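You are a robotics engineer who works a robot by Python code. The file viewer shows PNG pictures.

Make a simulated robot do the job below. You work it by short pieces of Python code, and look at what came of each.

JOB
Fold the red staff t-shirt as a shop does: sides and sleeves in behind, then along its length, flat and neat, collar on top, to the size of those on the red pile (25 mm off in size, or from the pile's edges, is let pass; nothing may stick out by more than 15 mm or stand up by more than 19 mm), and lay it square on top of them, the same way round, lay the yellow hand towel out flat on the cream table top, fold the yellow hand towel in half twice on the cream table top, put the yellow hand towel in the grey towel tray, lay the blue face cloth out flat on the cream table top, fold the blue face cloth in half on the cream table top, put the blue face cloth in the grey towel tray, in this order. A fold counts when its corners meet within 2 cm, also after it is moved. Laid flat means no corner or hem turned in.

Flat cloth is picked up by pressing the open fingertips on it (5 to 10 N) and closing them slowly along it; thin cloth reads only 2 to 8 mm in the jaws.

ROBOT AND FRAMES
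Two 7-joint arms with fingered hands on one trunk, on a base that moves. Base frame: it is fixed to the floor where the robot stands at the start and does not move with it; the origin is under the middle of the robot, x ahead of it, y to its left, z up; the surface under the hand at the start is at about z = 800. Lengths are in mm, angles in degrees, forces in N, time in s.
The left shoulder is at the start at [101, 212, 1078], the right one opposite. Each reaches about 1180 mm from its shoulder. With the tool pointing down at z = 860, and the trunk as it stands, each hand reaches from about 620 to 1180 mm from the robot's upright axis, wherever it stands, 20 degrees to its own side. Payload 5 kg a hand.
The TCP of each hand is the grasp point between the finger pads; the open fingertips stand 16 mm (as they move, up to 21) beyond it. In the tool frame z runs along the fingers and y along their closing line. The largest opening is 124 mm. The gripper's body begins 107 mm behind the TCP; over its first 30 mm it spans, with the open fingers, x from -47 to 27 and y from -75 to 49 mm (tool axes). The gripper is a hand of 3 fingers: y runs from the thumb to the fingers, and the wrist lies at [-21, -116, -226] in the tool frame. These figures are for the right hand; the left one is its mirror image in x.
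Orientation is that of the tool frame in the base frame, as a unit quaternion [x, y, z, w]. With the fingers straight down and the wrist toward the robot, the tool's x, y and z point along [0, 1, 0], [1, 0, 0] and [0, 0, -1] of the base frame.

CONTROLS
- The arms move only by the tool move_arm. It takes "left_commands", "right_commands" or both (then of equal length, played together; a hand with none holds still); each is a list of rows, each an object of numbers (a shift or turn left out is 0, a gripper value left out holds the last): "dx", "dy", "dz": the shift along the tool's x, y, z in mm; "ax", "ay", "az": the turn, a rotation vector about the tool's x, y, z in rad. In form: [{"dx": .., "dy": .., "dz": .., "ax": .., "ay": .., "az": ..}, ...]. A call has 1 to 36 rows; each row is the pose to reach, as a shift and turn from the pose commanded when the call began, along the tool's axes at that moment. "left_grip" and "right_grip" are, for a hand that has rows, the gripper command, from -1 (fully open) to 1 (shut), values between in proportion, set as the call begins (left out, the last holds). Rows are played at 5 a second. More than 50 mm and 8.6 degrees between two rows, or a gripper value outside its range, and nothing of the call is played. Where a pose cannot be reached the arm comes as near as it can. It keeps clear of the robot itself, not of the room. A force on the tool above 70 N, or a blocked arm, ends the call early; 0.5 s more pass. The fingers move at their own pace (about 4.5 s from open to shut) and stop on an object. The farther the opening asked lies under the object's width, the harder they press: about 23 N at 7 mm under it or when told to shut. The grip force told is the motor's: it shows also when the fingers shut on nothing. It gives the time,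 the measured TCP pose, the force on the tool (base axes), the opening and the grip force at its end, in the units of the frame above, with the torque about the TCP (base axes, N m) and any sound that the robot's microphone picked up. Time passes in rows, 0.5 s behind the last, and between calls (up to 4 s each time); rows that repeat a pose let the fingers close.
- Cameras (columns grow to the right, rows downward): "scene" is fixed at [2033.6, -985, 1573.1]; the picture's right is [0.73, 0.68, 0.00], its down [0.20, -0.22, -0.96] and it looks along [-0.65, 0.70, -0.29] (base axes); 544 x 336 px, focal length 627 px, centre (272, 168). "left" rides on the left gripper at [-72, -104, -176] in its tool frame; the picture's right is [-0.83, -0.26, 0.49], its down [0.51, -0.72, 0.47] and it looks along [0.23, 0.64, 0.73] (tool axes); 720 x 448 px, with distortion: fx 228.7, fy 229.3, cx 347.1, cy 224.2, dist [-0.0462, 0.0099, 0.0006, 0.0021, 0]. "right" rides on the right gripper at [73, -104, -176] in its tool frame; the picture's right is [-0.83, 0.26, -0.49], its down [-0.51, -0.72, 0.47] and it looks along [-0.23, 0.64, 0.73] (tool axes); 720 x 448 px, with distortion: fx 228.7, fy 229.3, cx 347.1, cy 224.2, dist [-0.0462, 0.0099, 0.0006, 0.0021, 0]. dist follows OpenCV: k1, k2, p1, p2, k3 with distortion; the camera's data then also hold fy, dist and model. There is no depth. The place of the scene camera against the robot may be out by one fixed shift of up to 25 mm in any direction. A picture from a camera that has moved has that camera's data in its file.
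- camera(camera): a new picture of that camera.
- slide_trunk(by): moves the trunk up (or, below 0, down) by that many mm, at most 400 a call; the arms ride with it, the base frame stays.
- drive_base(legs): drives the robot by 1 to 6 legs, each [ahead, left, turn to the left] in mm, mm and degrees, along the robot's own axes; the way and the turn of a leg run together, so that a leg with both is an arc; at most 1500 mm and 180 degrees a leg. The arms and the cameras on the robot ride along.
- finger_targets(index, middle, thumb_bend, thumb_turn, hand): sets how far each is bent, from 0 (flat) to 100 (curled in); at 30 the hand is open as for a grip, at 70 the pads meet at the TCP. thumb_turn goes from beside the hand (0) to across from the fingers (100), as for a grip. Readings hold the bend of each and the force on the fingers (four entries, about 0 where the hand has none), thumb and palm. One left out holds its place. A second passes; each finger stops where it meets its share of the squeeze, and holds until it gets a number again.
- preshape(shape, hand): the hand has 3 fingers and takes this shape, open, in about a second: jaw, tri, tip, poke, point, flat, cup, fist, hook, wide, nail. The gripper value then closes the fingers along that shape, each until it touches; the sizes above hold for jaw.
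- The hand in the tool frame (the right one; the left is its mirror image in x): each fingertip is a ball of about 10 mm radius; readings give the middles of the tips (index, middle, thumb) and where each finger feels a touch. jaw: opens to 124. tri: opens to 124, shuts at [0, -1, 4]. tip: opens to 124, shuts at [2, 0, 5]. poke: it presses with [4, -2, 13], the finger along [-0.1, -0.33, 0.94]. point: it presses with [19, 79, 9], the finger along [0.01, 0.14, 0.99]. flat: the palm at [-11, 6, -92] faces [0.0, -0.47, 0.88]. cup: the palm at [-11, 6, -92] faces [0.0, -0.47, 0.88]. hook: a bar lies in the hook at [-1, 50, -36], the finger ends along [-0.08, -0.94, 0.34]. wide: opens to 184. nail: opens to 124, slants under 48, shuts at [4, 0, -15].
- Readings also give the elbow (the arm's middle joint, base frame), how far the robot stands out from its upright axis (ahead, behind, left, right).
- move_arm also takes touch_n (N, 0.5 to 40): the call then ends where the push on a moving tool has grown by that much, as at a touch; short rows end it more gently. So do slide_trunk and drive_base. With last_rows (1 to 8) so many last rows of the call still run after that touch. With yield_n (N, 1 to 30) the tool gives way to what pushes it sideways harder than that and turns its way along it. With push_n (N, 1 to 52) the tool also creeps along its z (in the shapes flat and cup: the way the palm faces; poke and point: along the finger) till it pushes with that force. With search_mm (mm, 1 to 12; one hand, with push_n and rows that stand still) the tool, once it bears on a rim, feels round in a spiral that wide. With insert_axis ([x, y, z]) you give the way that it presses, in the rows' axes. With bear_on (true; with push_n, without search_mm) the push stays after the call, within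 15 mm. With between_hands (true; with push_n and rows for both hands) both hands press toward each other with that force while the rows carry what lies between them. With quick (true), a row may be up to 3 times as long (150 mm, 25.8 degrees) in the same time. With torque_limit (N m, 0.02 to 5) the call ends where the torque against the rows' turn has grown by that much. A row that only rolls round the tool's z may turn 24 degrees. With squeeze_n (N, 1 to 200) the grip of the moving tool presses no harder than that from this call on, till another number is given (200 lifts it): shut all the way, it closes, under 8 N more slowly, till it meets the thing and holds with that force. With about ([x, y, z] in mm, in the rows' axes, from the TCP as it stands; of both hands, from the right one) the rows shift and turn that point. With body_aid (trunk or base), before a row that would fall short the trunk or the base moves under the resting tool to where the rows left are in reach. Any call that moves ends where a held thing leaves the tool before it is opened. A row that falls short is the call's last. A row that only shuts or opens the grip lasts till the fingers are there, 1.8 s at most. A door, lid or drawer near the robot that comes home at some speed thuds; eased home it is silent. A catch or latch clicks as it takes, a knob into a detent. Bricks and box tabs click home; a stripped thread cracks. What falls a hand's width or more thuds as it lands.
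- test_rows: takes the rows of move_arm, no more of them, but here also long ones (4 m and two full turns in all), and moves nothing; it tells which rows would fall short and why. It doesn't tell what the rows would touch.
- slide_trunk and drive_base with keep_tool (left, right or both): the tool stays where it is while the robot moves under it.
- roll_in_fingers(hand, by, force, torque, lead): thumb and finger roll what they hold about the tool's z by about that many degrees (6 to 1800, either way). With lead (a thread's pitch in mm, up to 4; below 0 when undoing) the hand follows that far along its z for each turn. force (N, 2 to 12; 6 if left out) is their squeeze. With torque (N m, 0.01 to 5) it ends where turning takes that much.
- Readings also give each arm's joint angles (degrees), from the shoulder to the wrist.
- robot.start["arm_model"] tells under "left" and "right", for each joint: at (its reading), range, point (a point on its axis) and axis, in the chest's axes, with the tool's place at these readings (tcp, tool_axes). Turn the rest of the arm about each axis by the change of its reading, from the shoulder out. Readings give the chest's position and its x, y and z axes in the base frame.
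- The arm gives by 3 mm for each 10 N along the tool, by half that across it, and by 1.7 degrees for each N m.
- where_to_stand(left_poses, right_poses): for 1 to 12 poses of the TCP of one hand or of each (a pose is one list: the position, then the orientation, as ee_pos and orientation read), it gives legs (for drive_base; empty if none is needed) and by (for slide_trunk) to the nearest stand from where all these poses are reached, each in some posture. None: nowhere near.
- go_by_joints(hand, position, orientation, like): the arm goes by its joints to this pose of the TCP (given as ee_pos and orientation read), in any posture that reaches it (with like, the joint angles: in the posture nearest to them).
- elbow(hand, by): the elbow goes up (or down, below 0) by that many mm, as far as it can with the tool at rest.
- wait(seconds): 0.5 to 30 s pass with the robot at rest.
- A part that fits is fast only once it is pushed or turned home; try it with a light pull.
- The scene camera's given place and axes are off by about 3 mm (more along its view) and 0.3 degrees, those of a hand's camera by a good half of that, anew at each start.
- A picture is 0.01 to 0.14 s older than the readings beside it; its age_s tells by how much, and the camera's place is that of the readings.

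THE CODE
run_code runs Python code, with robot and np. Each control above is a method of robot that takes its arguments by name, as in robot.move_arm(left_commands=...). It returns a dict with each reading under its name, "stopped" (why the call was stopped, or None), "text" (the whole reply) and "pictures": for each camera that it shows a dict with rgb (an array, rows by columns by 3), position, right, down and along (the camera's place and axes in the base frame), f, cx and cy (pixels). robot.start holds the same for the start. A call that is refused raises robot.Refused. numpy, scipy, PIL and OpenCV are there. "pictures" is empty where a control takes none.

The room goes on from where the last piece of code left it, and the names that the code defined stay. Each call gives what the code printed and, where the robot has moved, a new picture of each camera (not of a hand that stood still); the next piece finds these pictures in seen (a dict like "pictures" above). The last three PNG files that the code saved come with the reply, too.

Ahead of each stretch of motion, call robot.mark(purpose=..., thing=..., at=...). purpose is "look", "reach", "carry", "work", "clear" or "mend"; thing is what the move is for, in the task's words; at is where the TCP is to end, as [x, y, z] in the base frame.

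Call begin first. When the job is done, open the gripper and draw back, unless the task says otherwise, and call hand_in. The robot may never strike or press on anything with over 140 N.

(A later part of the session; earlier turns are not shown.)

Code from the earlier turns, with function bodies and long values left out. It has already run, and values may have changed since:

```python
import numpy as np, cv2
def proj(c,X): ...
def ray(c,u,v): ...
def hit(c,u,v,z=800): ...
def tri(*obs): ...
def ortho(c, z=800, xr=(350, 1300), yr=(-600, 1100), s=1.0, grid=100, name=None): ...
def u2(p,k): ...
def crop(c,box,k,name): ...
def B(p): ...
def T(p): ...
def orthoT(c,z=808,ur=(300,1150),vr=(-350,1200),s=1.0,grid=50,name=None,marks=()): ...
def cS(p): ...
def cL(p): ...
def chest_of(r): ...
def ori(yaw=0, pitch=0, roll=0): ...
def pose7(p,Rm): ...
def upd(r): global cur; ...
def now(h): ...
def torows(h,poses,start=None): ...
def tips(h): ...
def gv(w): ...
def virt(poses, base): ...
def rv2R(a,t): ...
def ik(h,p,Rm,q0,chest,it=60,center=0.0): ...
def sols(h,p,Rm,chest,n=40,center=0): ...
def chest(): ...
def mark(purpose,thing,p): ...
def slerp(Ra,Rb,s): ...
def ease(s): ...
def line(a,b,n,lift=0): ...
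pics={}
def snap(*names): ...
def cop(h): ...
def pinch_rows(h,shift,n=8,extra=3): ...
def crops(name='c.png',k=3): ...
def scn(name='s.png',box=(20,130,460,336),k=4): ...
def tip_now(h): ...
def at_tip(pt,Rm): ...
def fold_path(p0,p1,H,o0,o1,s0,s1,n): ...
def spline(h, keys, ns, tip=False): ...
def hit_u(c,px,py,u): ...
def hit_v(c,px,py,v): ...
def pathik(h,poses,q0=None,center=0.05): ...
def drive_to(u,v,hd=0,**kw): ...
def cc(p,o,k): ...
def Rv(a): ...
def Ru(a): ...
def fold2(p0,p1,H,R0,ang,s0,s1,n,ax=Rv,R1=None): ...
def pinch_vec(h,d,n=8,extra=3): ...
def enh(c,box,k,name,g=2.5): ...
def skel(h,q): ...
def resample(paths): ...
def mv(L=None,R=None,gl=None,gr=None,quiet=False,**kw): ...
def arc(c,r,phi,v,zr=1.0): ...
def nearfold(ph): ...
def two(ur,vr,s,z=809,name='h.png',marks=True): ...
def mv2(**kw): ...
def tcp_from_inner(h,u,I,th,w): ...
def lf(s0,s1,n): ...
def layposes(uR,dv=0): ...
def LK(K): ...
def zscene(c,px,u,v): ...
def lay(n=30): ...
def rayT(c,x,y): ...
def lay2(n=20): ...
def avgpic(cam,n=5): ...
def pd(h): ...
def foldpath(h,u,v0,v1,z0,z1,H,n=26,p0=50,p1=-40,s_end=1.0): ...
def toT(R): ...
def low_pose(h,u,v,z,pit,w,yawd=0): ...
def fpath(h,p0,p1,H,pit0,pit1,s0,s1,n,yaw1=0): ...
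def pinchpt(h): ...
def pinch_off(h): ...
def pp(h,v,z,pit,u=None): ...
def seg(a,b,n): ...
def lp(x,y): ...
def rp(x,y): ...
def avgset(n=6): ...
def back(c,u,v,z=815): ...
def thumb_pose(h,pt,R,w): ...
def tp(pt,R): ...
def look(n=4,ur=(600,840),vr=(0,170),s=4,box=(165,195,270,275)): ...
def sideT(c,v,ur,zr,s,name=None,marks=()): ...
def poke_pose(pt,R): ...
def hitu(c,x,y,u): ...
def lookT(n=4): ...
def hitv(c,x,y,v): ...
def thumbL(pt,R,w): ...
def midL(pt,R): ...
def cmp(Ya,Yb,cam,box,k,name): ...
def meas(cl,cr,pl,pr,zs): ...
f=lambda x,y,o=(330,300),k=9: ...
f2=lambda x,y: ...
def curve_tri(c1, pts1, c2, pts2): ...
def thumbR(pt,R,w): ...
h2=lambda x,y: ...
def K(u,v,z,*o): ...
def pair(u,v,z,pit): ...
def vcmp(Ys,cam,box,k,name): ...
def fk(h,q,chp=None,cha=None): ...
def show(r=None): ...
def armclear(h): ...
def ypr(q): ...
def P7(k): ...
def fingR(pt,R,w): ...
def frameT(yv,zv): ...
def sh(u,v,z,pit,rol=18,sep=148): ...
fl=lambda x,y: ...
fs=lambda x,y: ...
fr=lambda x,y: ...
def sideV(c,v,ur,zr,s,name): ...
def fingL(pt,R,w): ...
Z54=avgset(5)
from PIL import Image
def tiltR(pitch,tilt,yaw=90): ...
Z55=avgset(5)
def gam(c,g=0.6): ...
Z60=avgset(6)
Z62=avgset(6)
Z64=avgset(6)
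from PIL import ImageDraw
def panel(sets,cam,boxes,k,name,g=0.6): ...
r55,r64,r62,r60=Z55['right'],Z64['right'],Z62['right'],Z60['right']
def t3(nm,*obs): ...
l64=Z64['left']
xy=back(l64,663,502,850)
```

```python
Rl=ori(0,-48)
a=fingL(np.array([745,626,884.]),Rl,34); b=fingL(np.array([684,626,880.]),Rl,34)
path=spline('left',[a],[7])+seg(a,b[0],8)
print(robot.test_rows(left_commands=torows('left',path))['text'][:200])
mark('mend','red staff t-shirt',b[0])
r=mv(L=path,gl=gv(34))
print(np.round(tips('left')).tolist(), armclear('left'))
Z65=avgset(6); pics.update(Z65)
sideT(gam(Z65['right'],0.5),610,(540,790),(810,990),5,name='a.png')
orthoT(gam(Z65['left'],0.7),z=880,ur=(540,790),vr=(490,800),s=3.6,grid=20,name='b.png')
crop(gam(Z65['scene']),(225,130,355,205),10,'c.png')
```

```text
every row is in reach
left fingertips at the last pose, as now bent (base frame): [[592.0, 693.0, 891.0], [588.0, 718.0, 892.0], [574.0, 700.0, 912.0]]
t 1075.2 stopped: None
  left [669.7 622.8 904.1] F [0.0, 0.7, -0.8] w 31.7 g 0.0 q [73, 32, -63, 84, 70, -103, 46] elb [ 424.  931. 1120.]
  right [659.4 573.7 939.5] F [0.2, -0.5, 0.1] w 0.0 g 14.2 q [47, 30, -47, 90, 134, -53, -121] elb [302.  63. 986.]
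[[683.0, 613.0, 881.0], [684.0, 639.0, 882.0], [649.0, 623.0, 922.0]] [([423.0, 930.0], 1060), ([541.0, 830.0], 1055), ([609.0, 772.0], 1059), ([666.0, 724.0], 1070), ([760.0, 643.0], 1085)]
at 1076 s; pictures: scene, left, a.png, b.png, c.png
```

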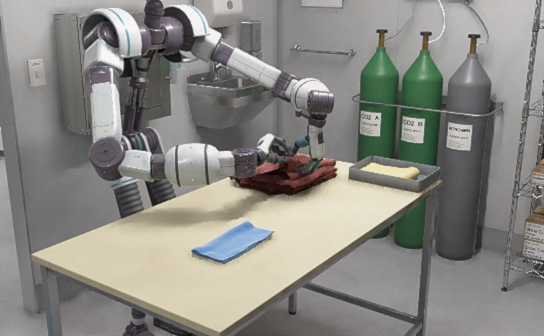

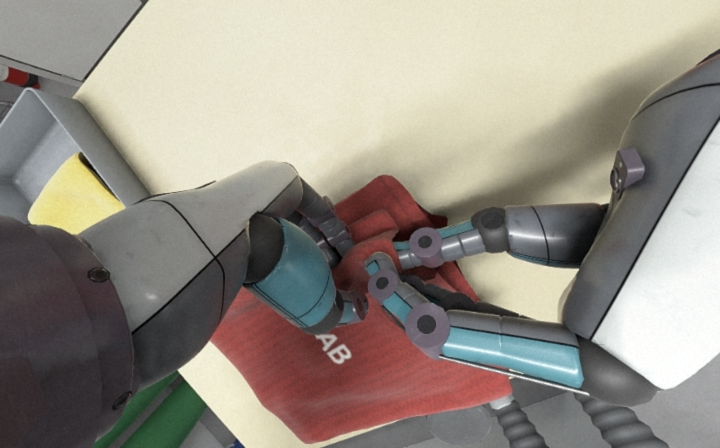

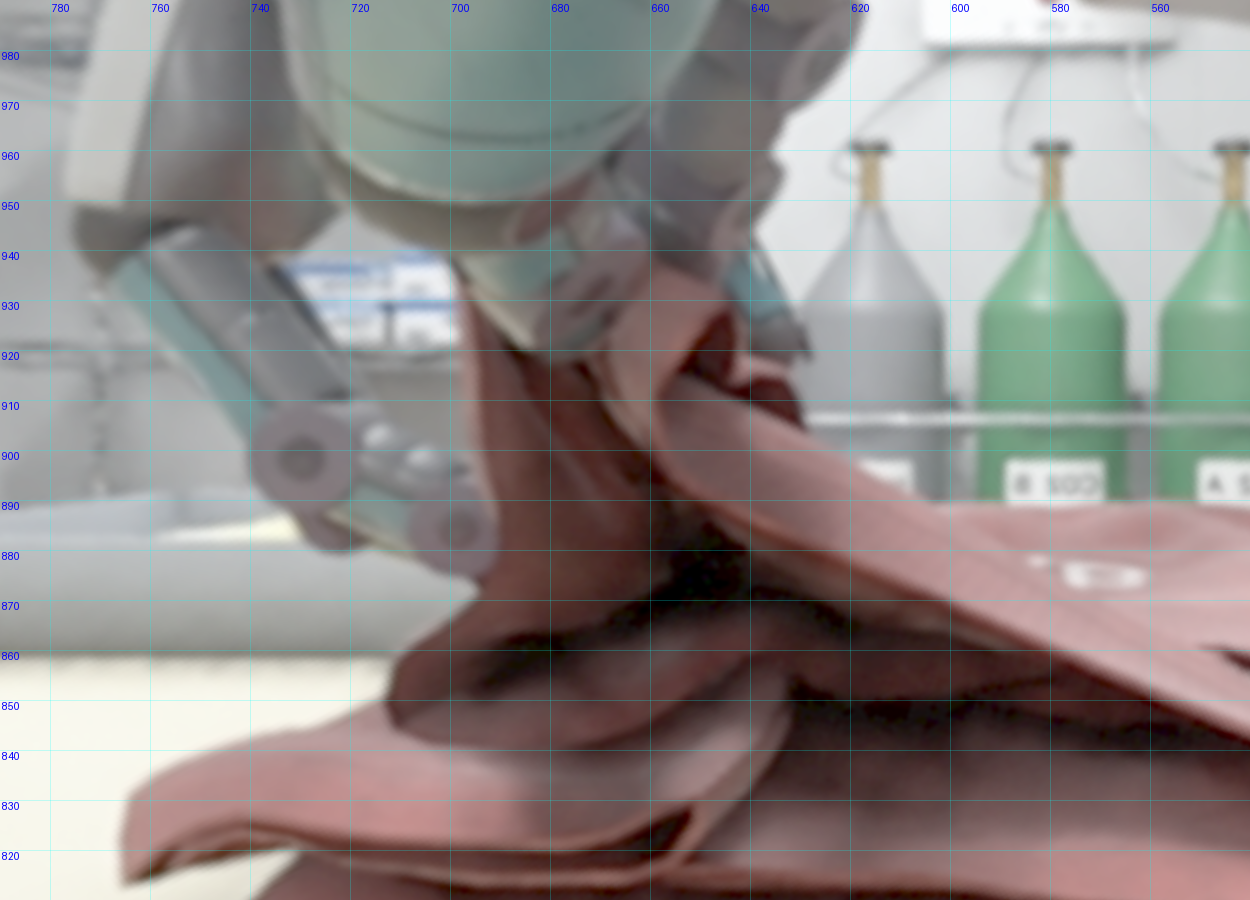

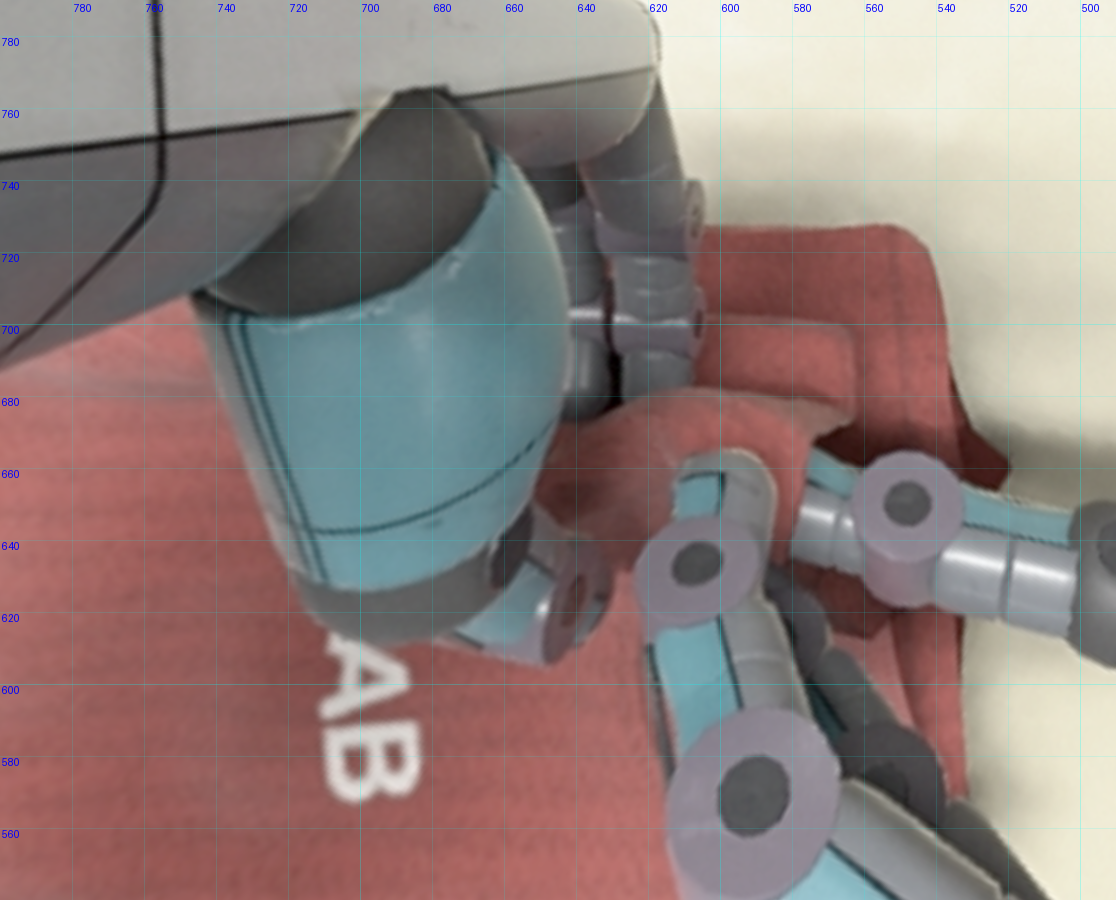

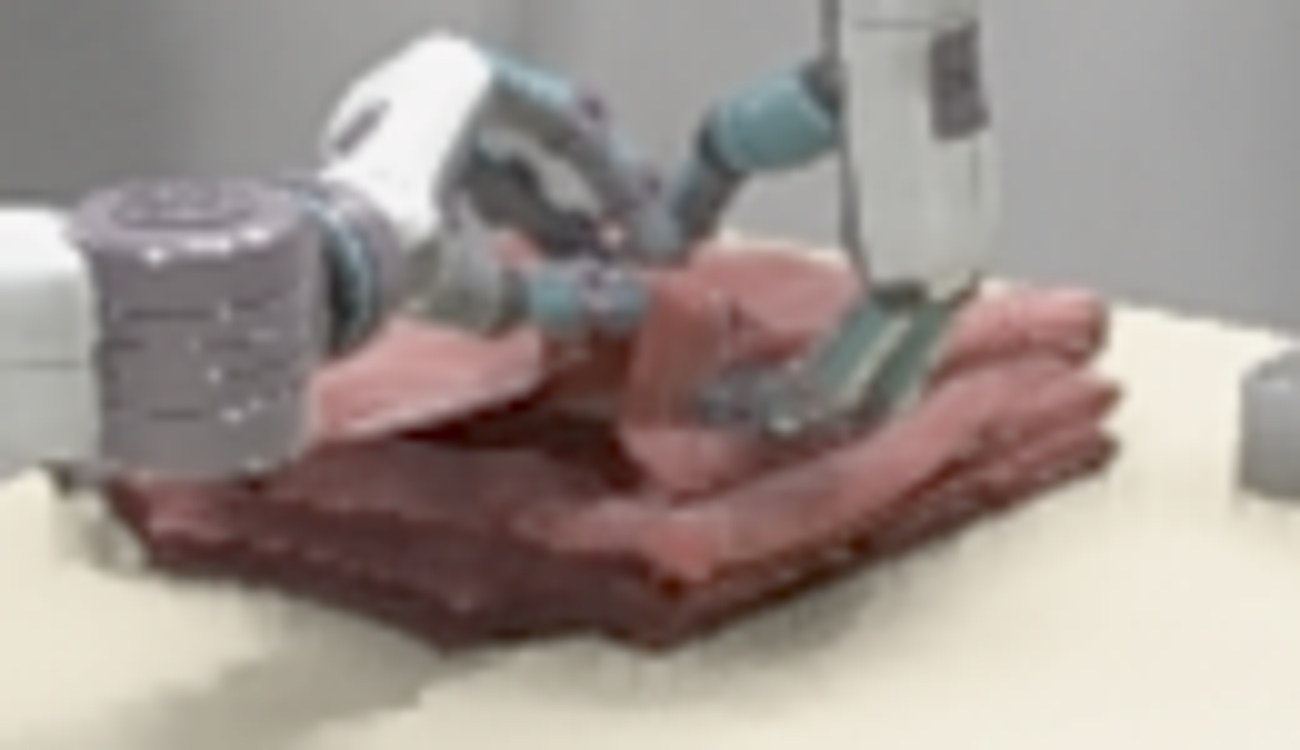

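```python
Rl=ori(0,-54)
b=fingL(np.array([670,628,880.]),Rl,34)
pr,Rr_=now('right'); r2=pr+np.array([14,-6,-18.])
L=spline('left',[b],[7]); R_=seg((pr,Rr_),r2,7)
mark('mend','red staff t-shirt',b[0])
mv2(L=L,R=R_)
Z66=avgset(5); pics.update(Z66)
sideT(gam(Z66['right'],0.5),610,(560,790),(810,990),5,name='a.png')
orthoT(gam(Z66['left'],0.7),z=890,ur=(560,770),vr=(520,760),s=4,grid=20,name='b.png')
crop(gam(Z66['scene']),(255,140,335,200),14,'c.png')
print(np.round(tips('left')).tolist(),np.round(tips('right')).tolist())
```

```text
t 1077.3 stopped: None
  left [657.6 624.1 904.9] F [0.0, 0.8, -0.6] w 31.9 g 0.0 q [76, 32, -67, 82, 76, -104, 46] elb [ 432.  929. 1133.]
  right [673.9 567.7 921.7] F [0.0, -0.1, -0.1] w 0.0 g 13.7 q [48, 29, -46, 86, 134, -55, -123] elb [307.  73. 982.]
[[668.0, 615.0, 881.0], [670.0, 640.0, 881.0], [638.0, 624.0, 925.0]] [[665.0, 575.0, 917.0], [686.0, 574.0, 930.0], [680.0, 564.0, 911.0]]
at 1078 s; pictures: scene, right, left, a.png, b.png, c.png
```

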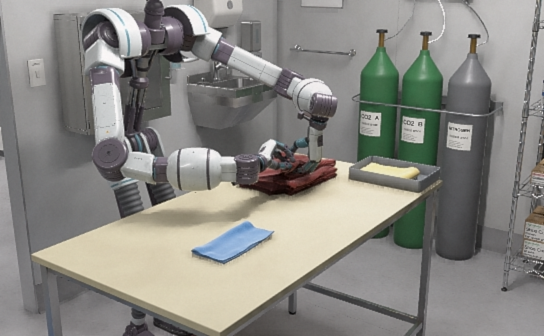

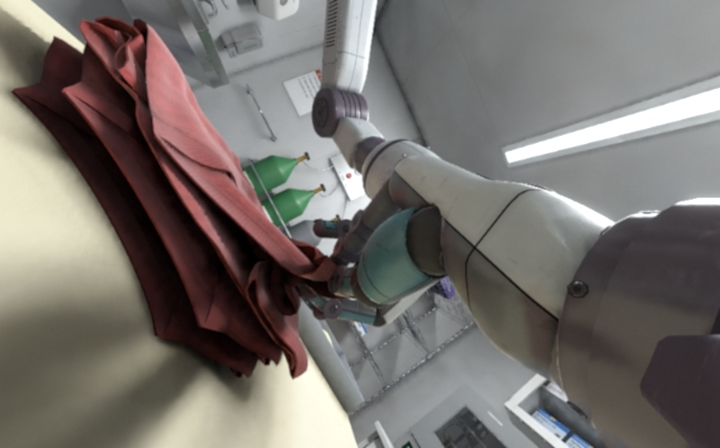

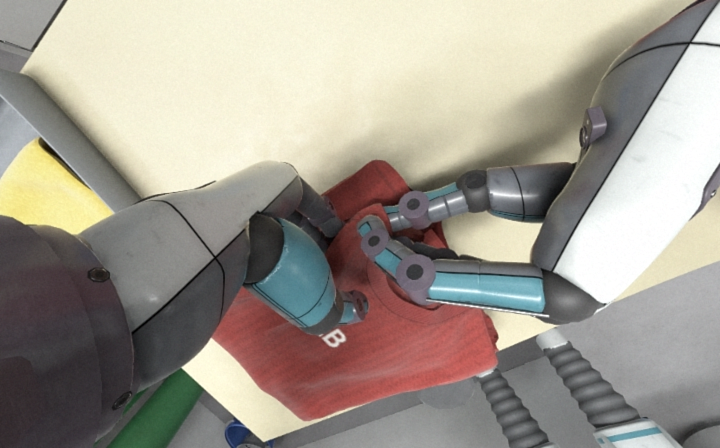

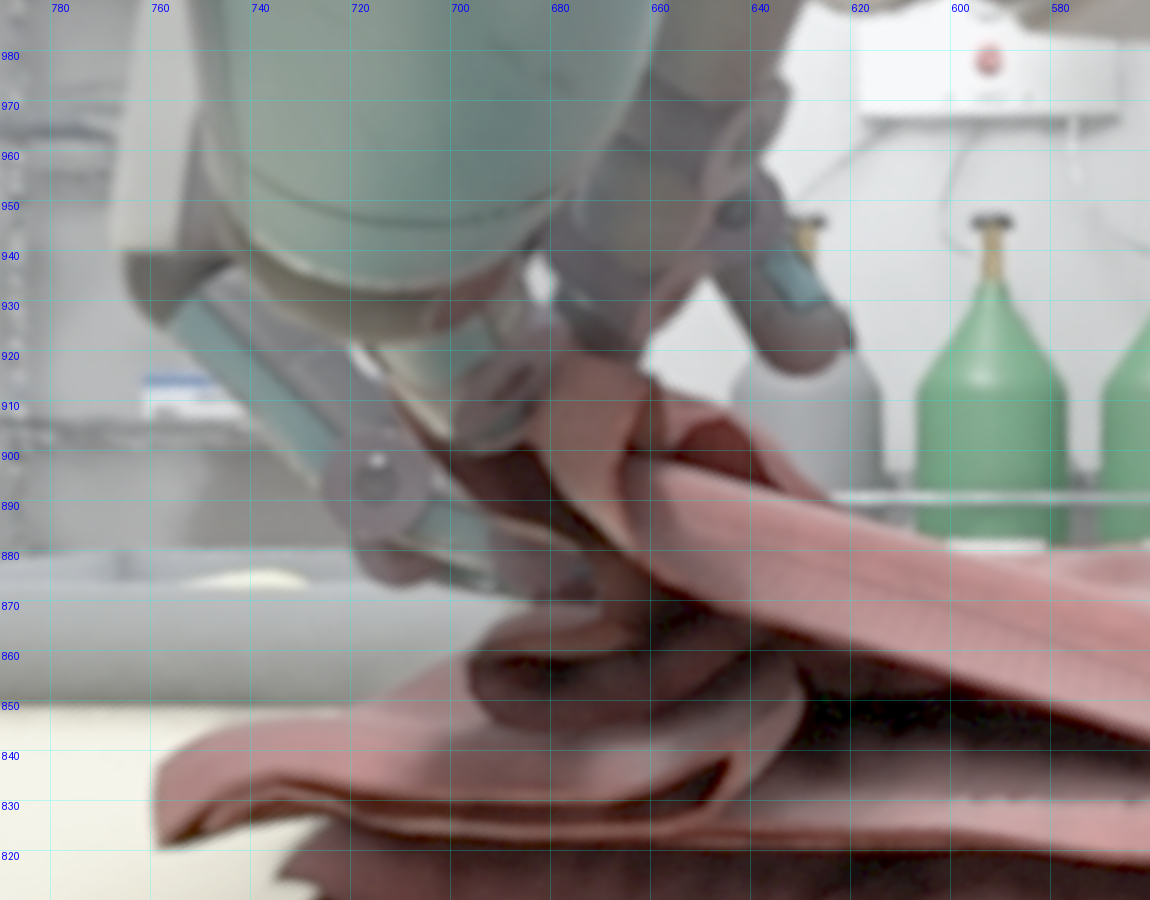

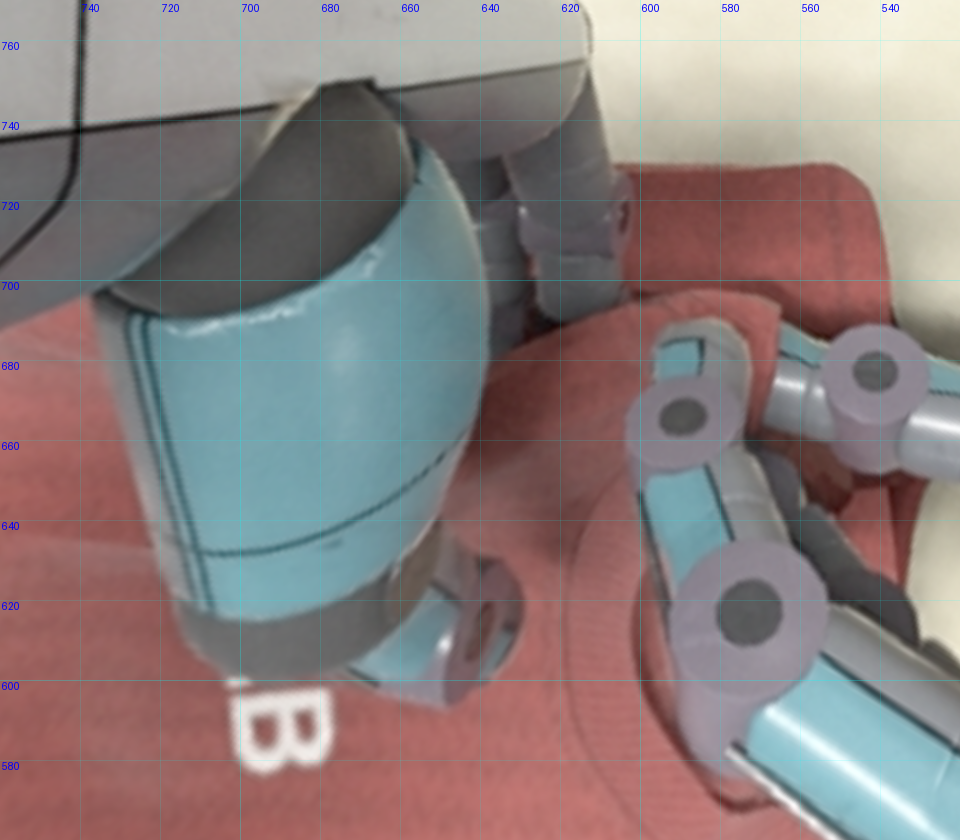

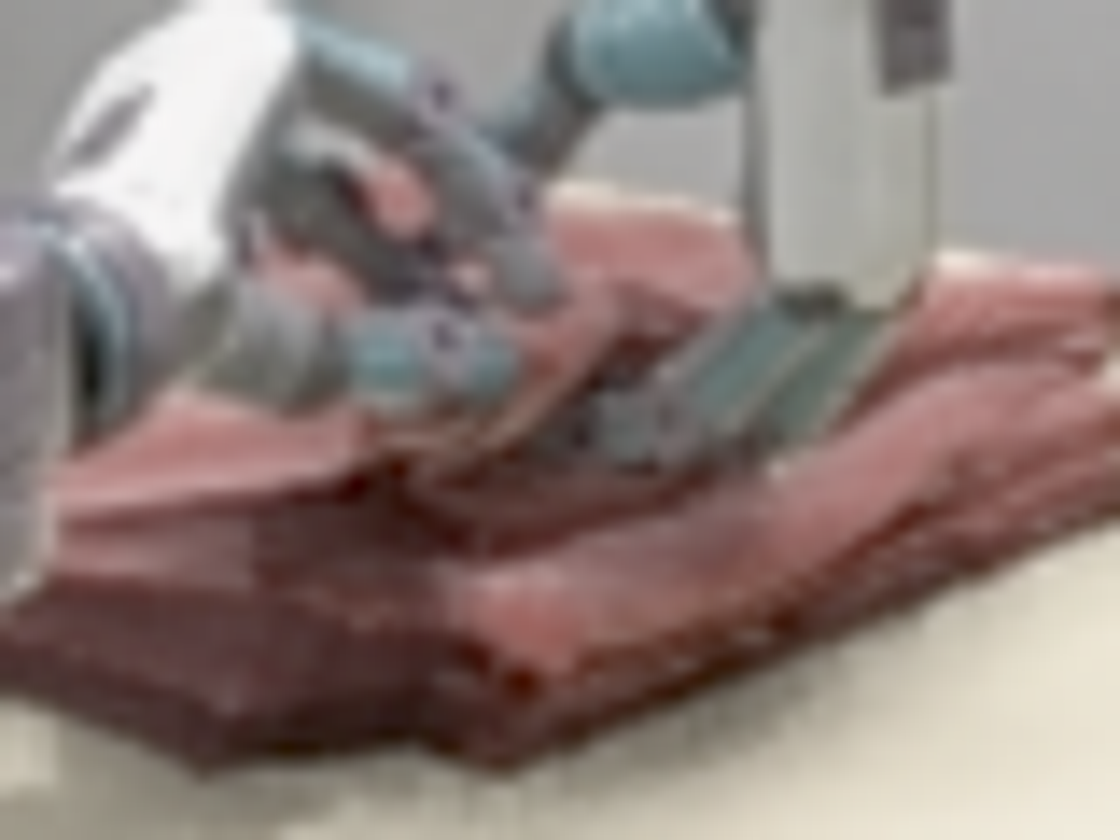

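```python
p,R=now('left'); p2=p+np.array([3,0,-2.])
mark('mend','red staff t-shirt',p2)
mv2(L=seg((p,R),p2,3)+[(p2,R)]*7,gl=1)
print(pd('left'),np.round(tips('left')).tolist())
Z67=avgset(5); pics.update(Z67)
sideT(gam(Z67['right'],0.5),610,(560,790),(810,990),5,name='a.png')
orthoT(gam(Z67['left'],0.7),z=890,ur=(560,770),vr=(520,760),s=4,grid=20,name='b.png')
```

```text
t 1080.3 stopped: None
  left [660.5 624.3 903.6] F [1.2, 0.0, -0.7] w 0.0 g 14.3 q [76, 31, -67, 81, 75, -104, 45] elb [ 434.  927. 1133.]
  right [673.5 568.  921.7] F [-1.3, 0.6, 0.3] w 0.0 g 14.1 q [48, 29, -46, 86, 134, -55, -123] elb [307.  73. 982.]
[21.3 23.1] [[661.0, 614.0, 892.0], [660.0, 640.0, 895.0], [651.0, 624.0, 909.0]]
at 1081 s; pictures: scene, left, a.png, b.png
```

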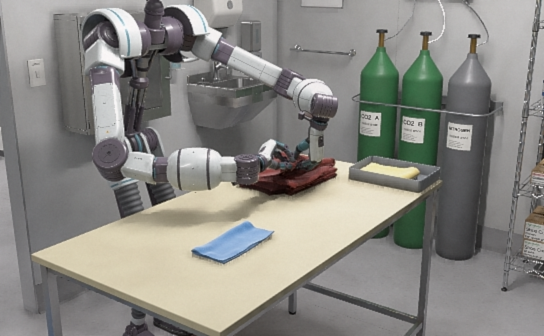

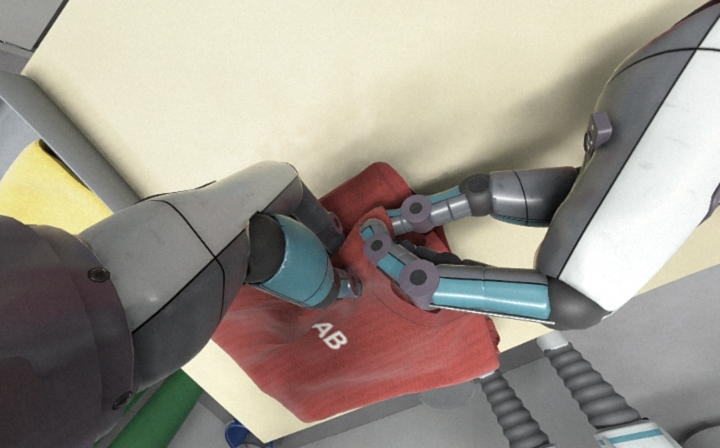

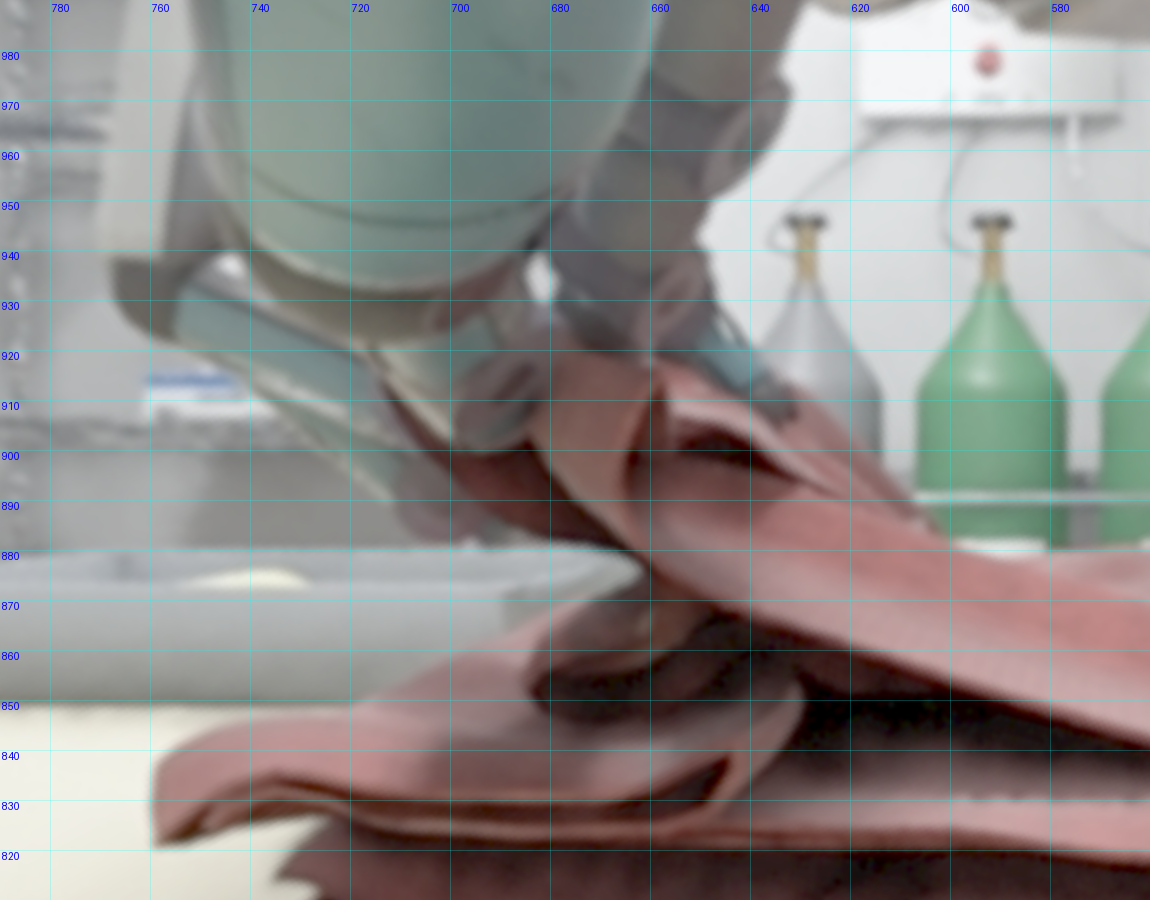

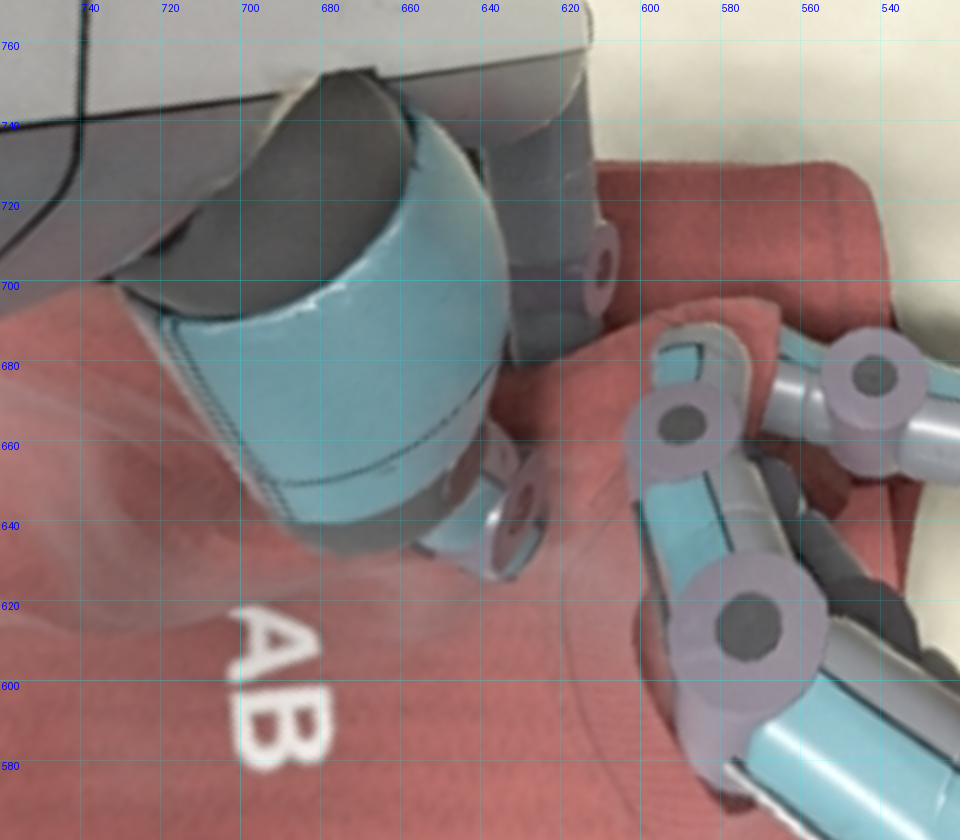

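```python
pr,Rr_=now('right'); pl,Rl_=now('left')
r1=pr+np.array([0,-4,0.]); r2=pr+np.array([0,-50,-2.])
r3=thumbR(np.array([625,470,872.]),tiltR(50,0),40)
Rp=seg((pr,Rr_),r1,6)+seg((r1,Rr_),r2,5)
mark('mend','red staff t-shirt',r3[0])
mv2(R=Rp,gr=gv(40))
l2=(np.array([668,632,962.]),Rl_)
Rp=spline('right',[r3],[10]); L=spline('left',[l2],[10])
print(robot.test_rows(left_commands=torows('left',L),right_commands=torows('right',Rp))['text'][:30])
mv2(L=L,R=Rp)
print(pd('left'),armclear('right'))
Z68=avgset(6); pics.update(Z68)
sideT(gam(Z68['right'],0.5),600,(400,770),(810,1000),3.7,name='a.png')
orthoT(gam(Z68['left'],0.7),z=870,ur=(400,770),vr=(480,880),s=2.6,grid=20,name='b.png')
crop(gam(Z68['scene']),(225,130,355,205),10,'c.png')
```

```text
t 1084.8 stopped: None
  left [660.4 624.7 902.9] F [-0.3, 1.0, -0.8] w 0.0 g 14.1 q [76, 31, -67, 81, 75, -104, 45] elb [ 433.  927. 1133.]
  right [674.2 517.6 919.3] F [0.3, -0.5, 0.2] w 38.4 g 0.0 q [46, 32, -44, 86, 136, -59, -124] elb [293.  46. 990.]
every row is in reach
left fin
t 1087.2 stopped: None
  left [668.4 631.9 962.3] F [-0.4, 1.0, -1.1] w 0.0 g 14.1 q [84, 34, -73, 82, 84, -103, 47] elb [ 448.  944. 1187.]
  right [624.5 486.6 898.6] F [0.4, -0.2, 0.7] w 38.4 g 0.1 q [48, 40, -52, 90, 140, -53, -95] elb [ 283.   -4. 1022.]
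[20.8 23.1] [([282.0, -3.0], 962), ([410.0, 82.0], 926), ([483.0, 130.0], 913), ([544.0, 172.0], 908), ([646.0, 240.0], 899)]
at 1088 s; pictures: scene, right, left, a.png, b.png, c.png
```

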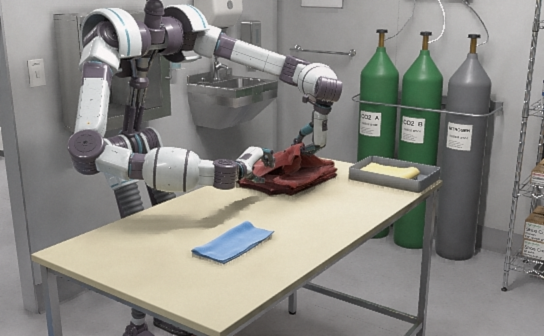

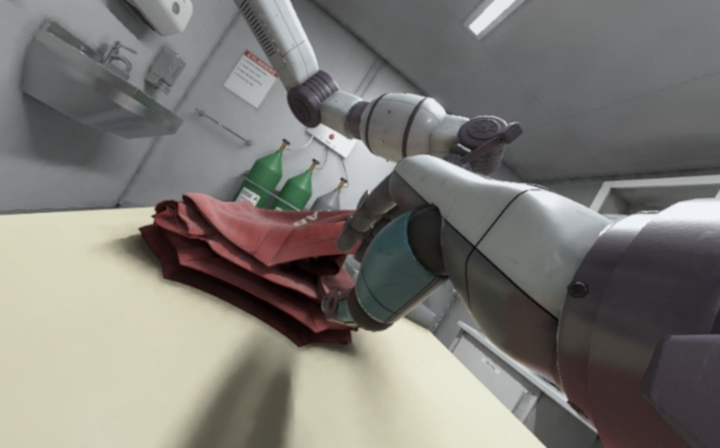

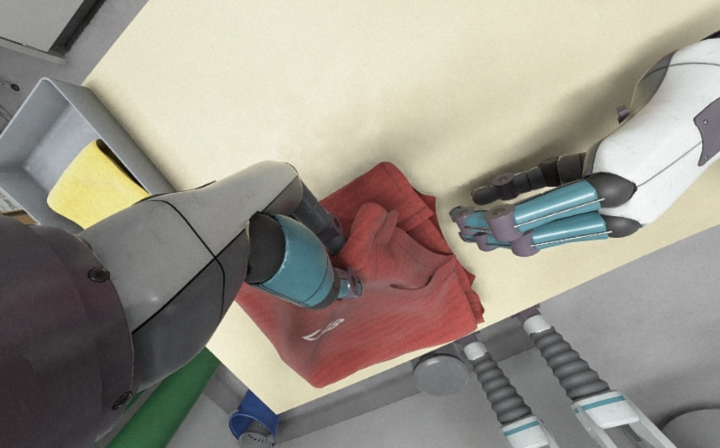

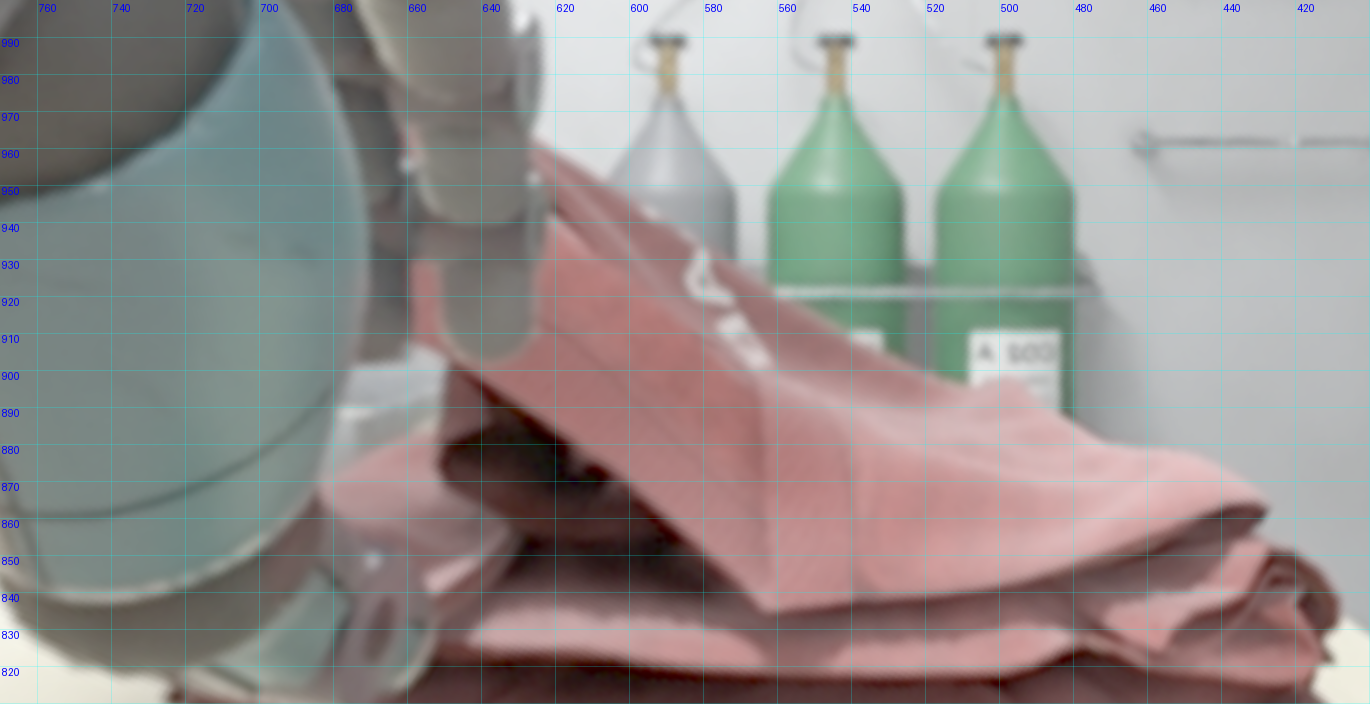

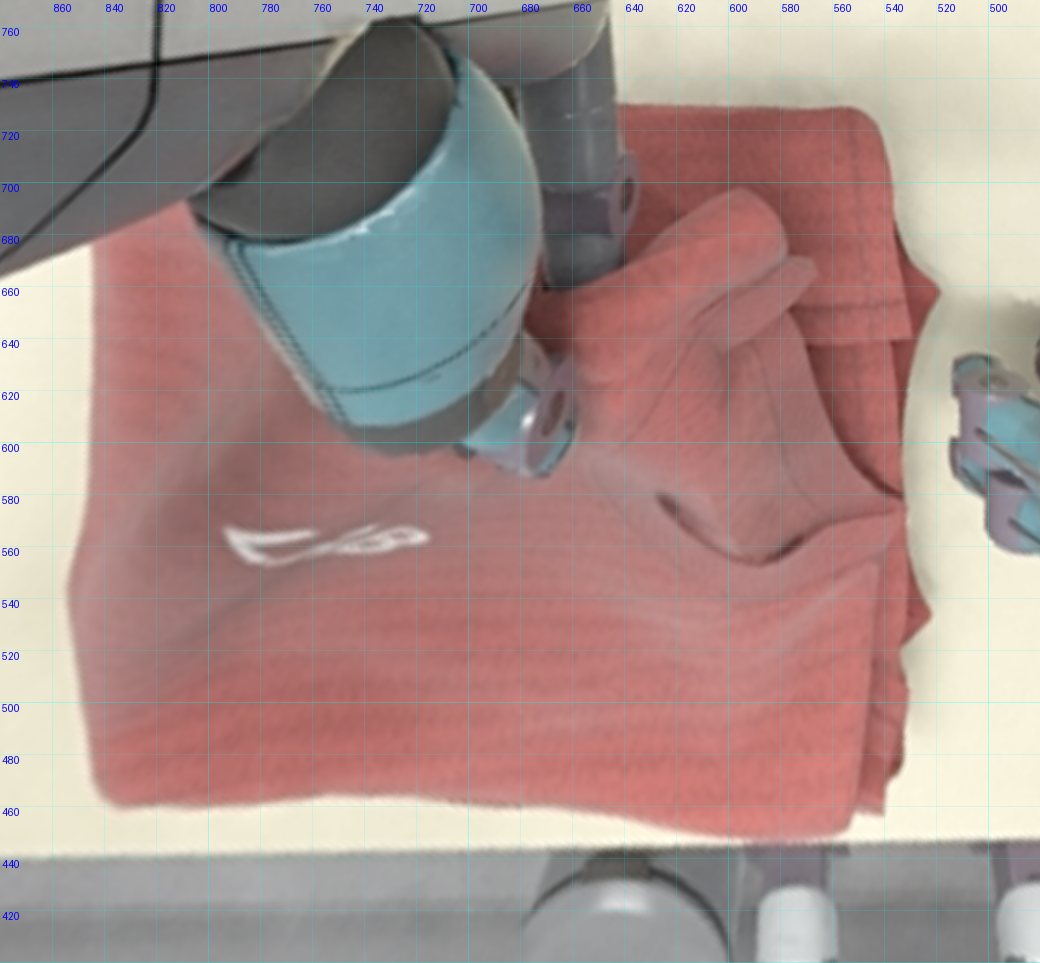

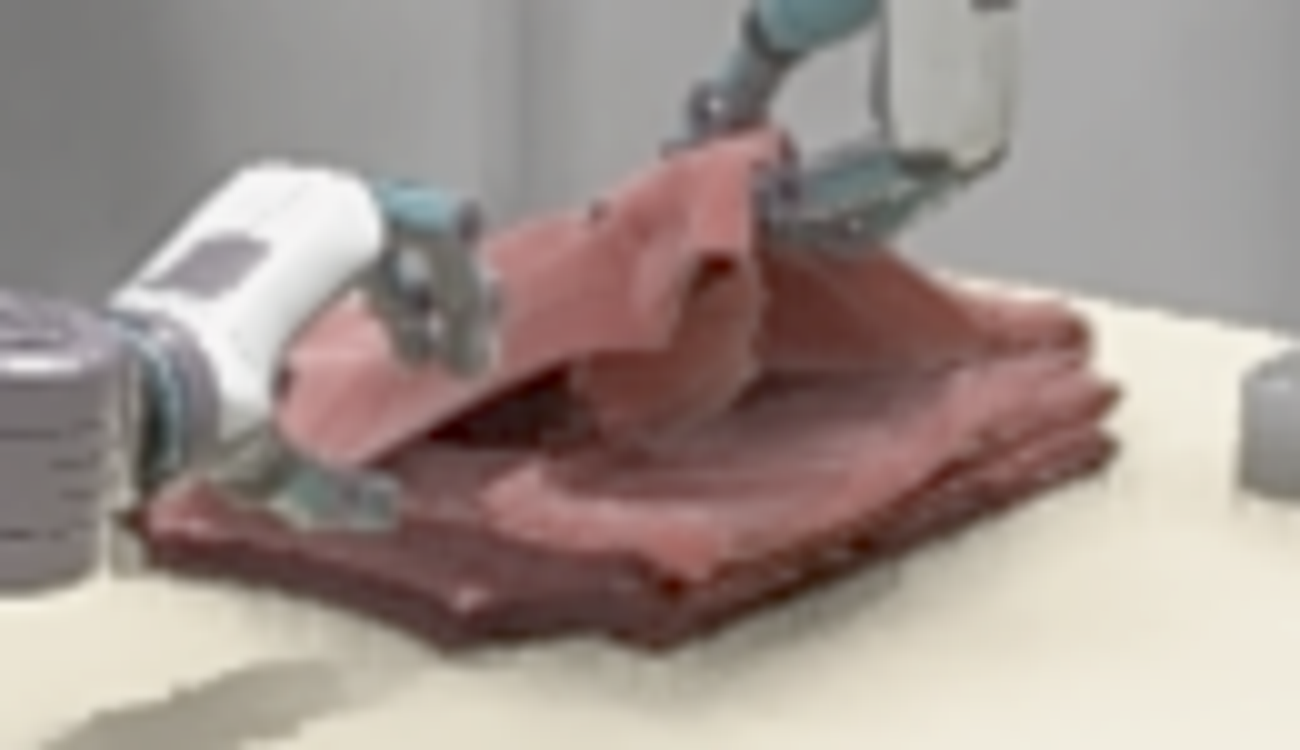

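```python
Z68=avgset(16); pics.update(Z68)
def boost(c,top=110.,g=0.8):
    c=dict(c); c['rgb']=(np.clip(c['rgb']/top,0,1)**g*255).astype(np.uint8); return c
print(np.round(T(Z68['right']['position'])), np.round(tips('right')).tolist())
sideT(boost(Z68['right']),600,(530,690),(820,920),8,name='a.png')
crop(boost(Z68['scene'],150.),(255,145,320,195),16,'c.png')
crop(Z68['left'],(320,150,500,330),6,'b.png')
```

```text
[553. 284. 932.] [[615.0, 510.0, 919.0], [640.0, 509.0, 918.0], [625.0, 469.0, 873.0]]
at 1089 s; pictures: a.png, c.png, b.png
```

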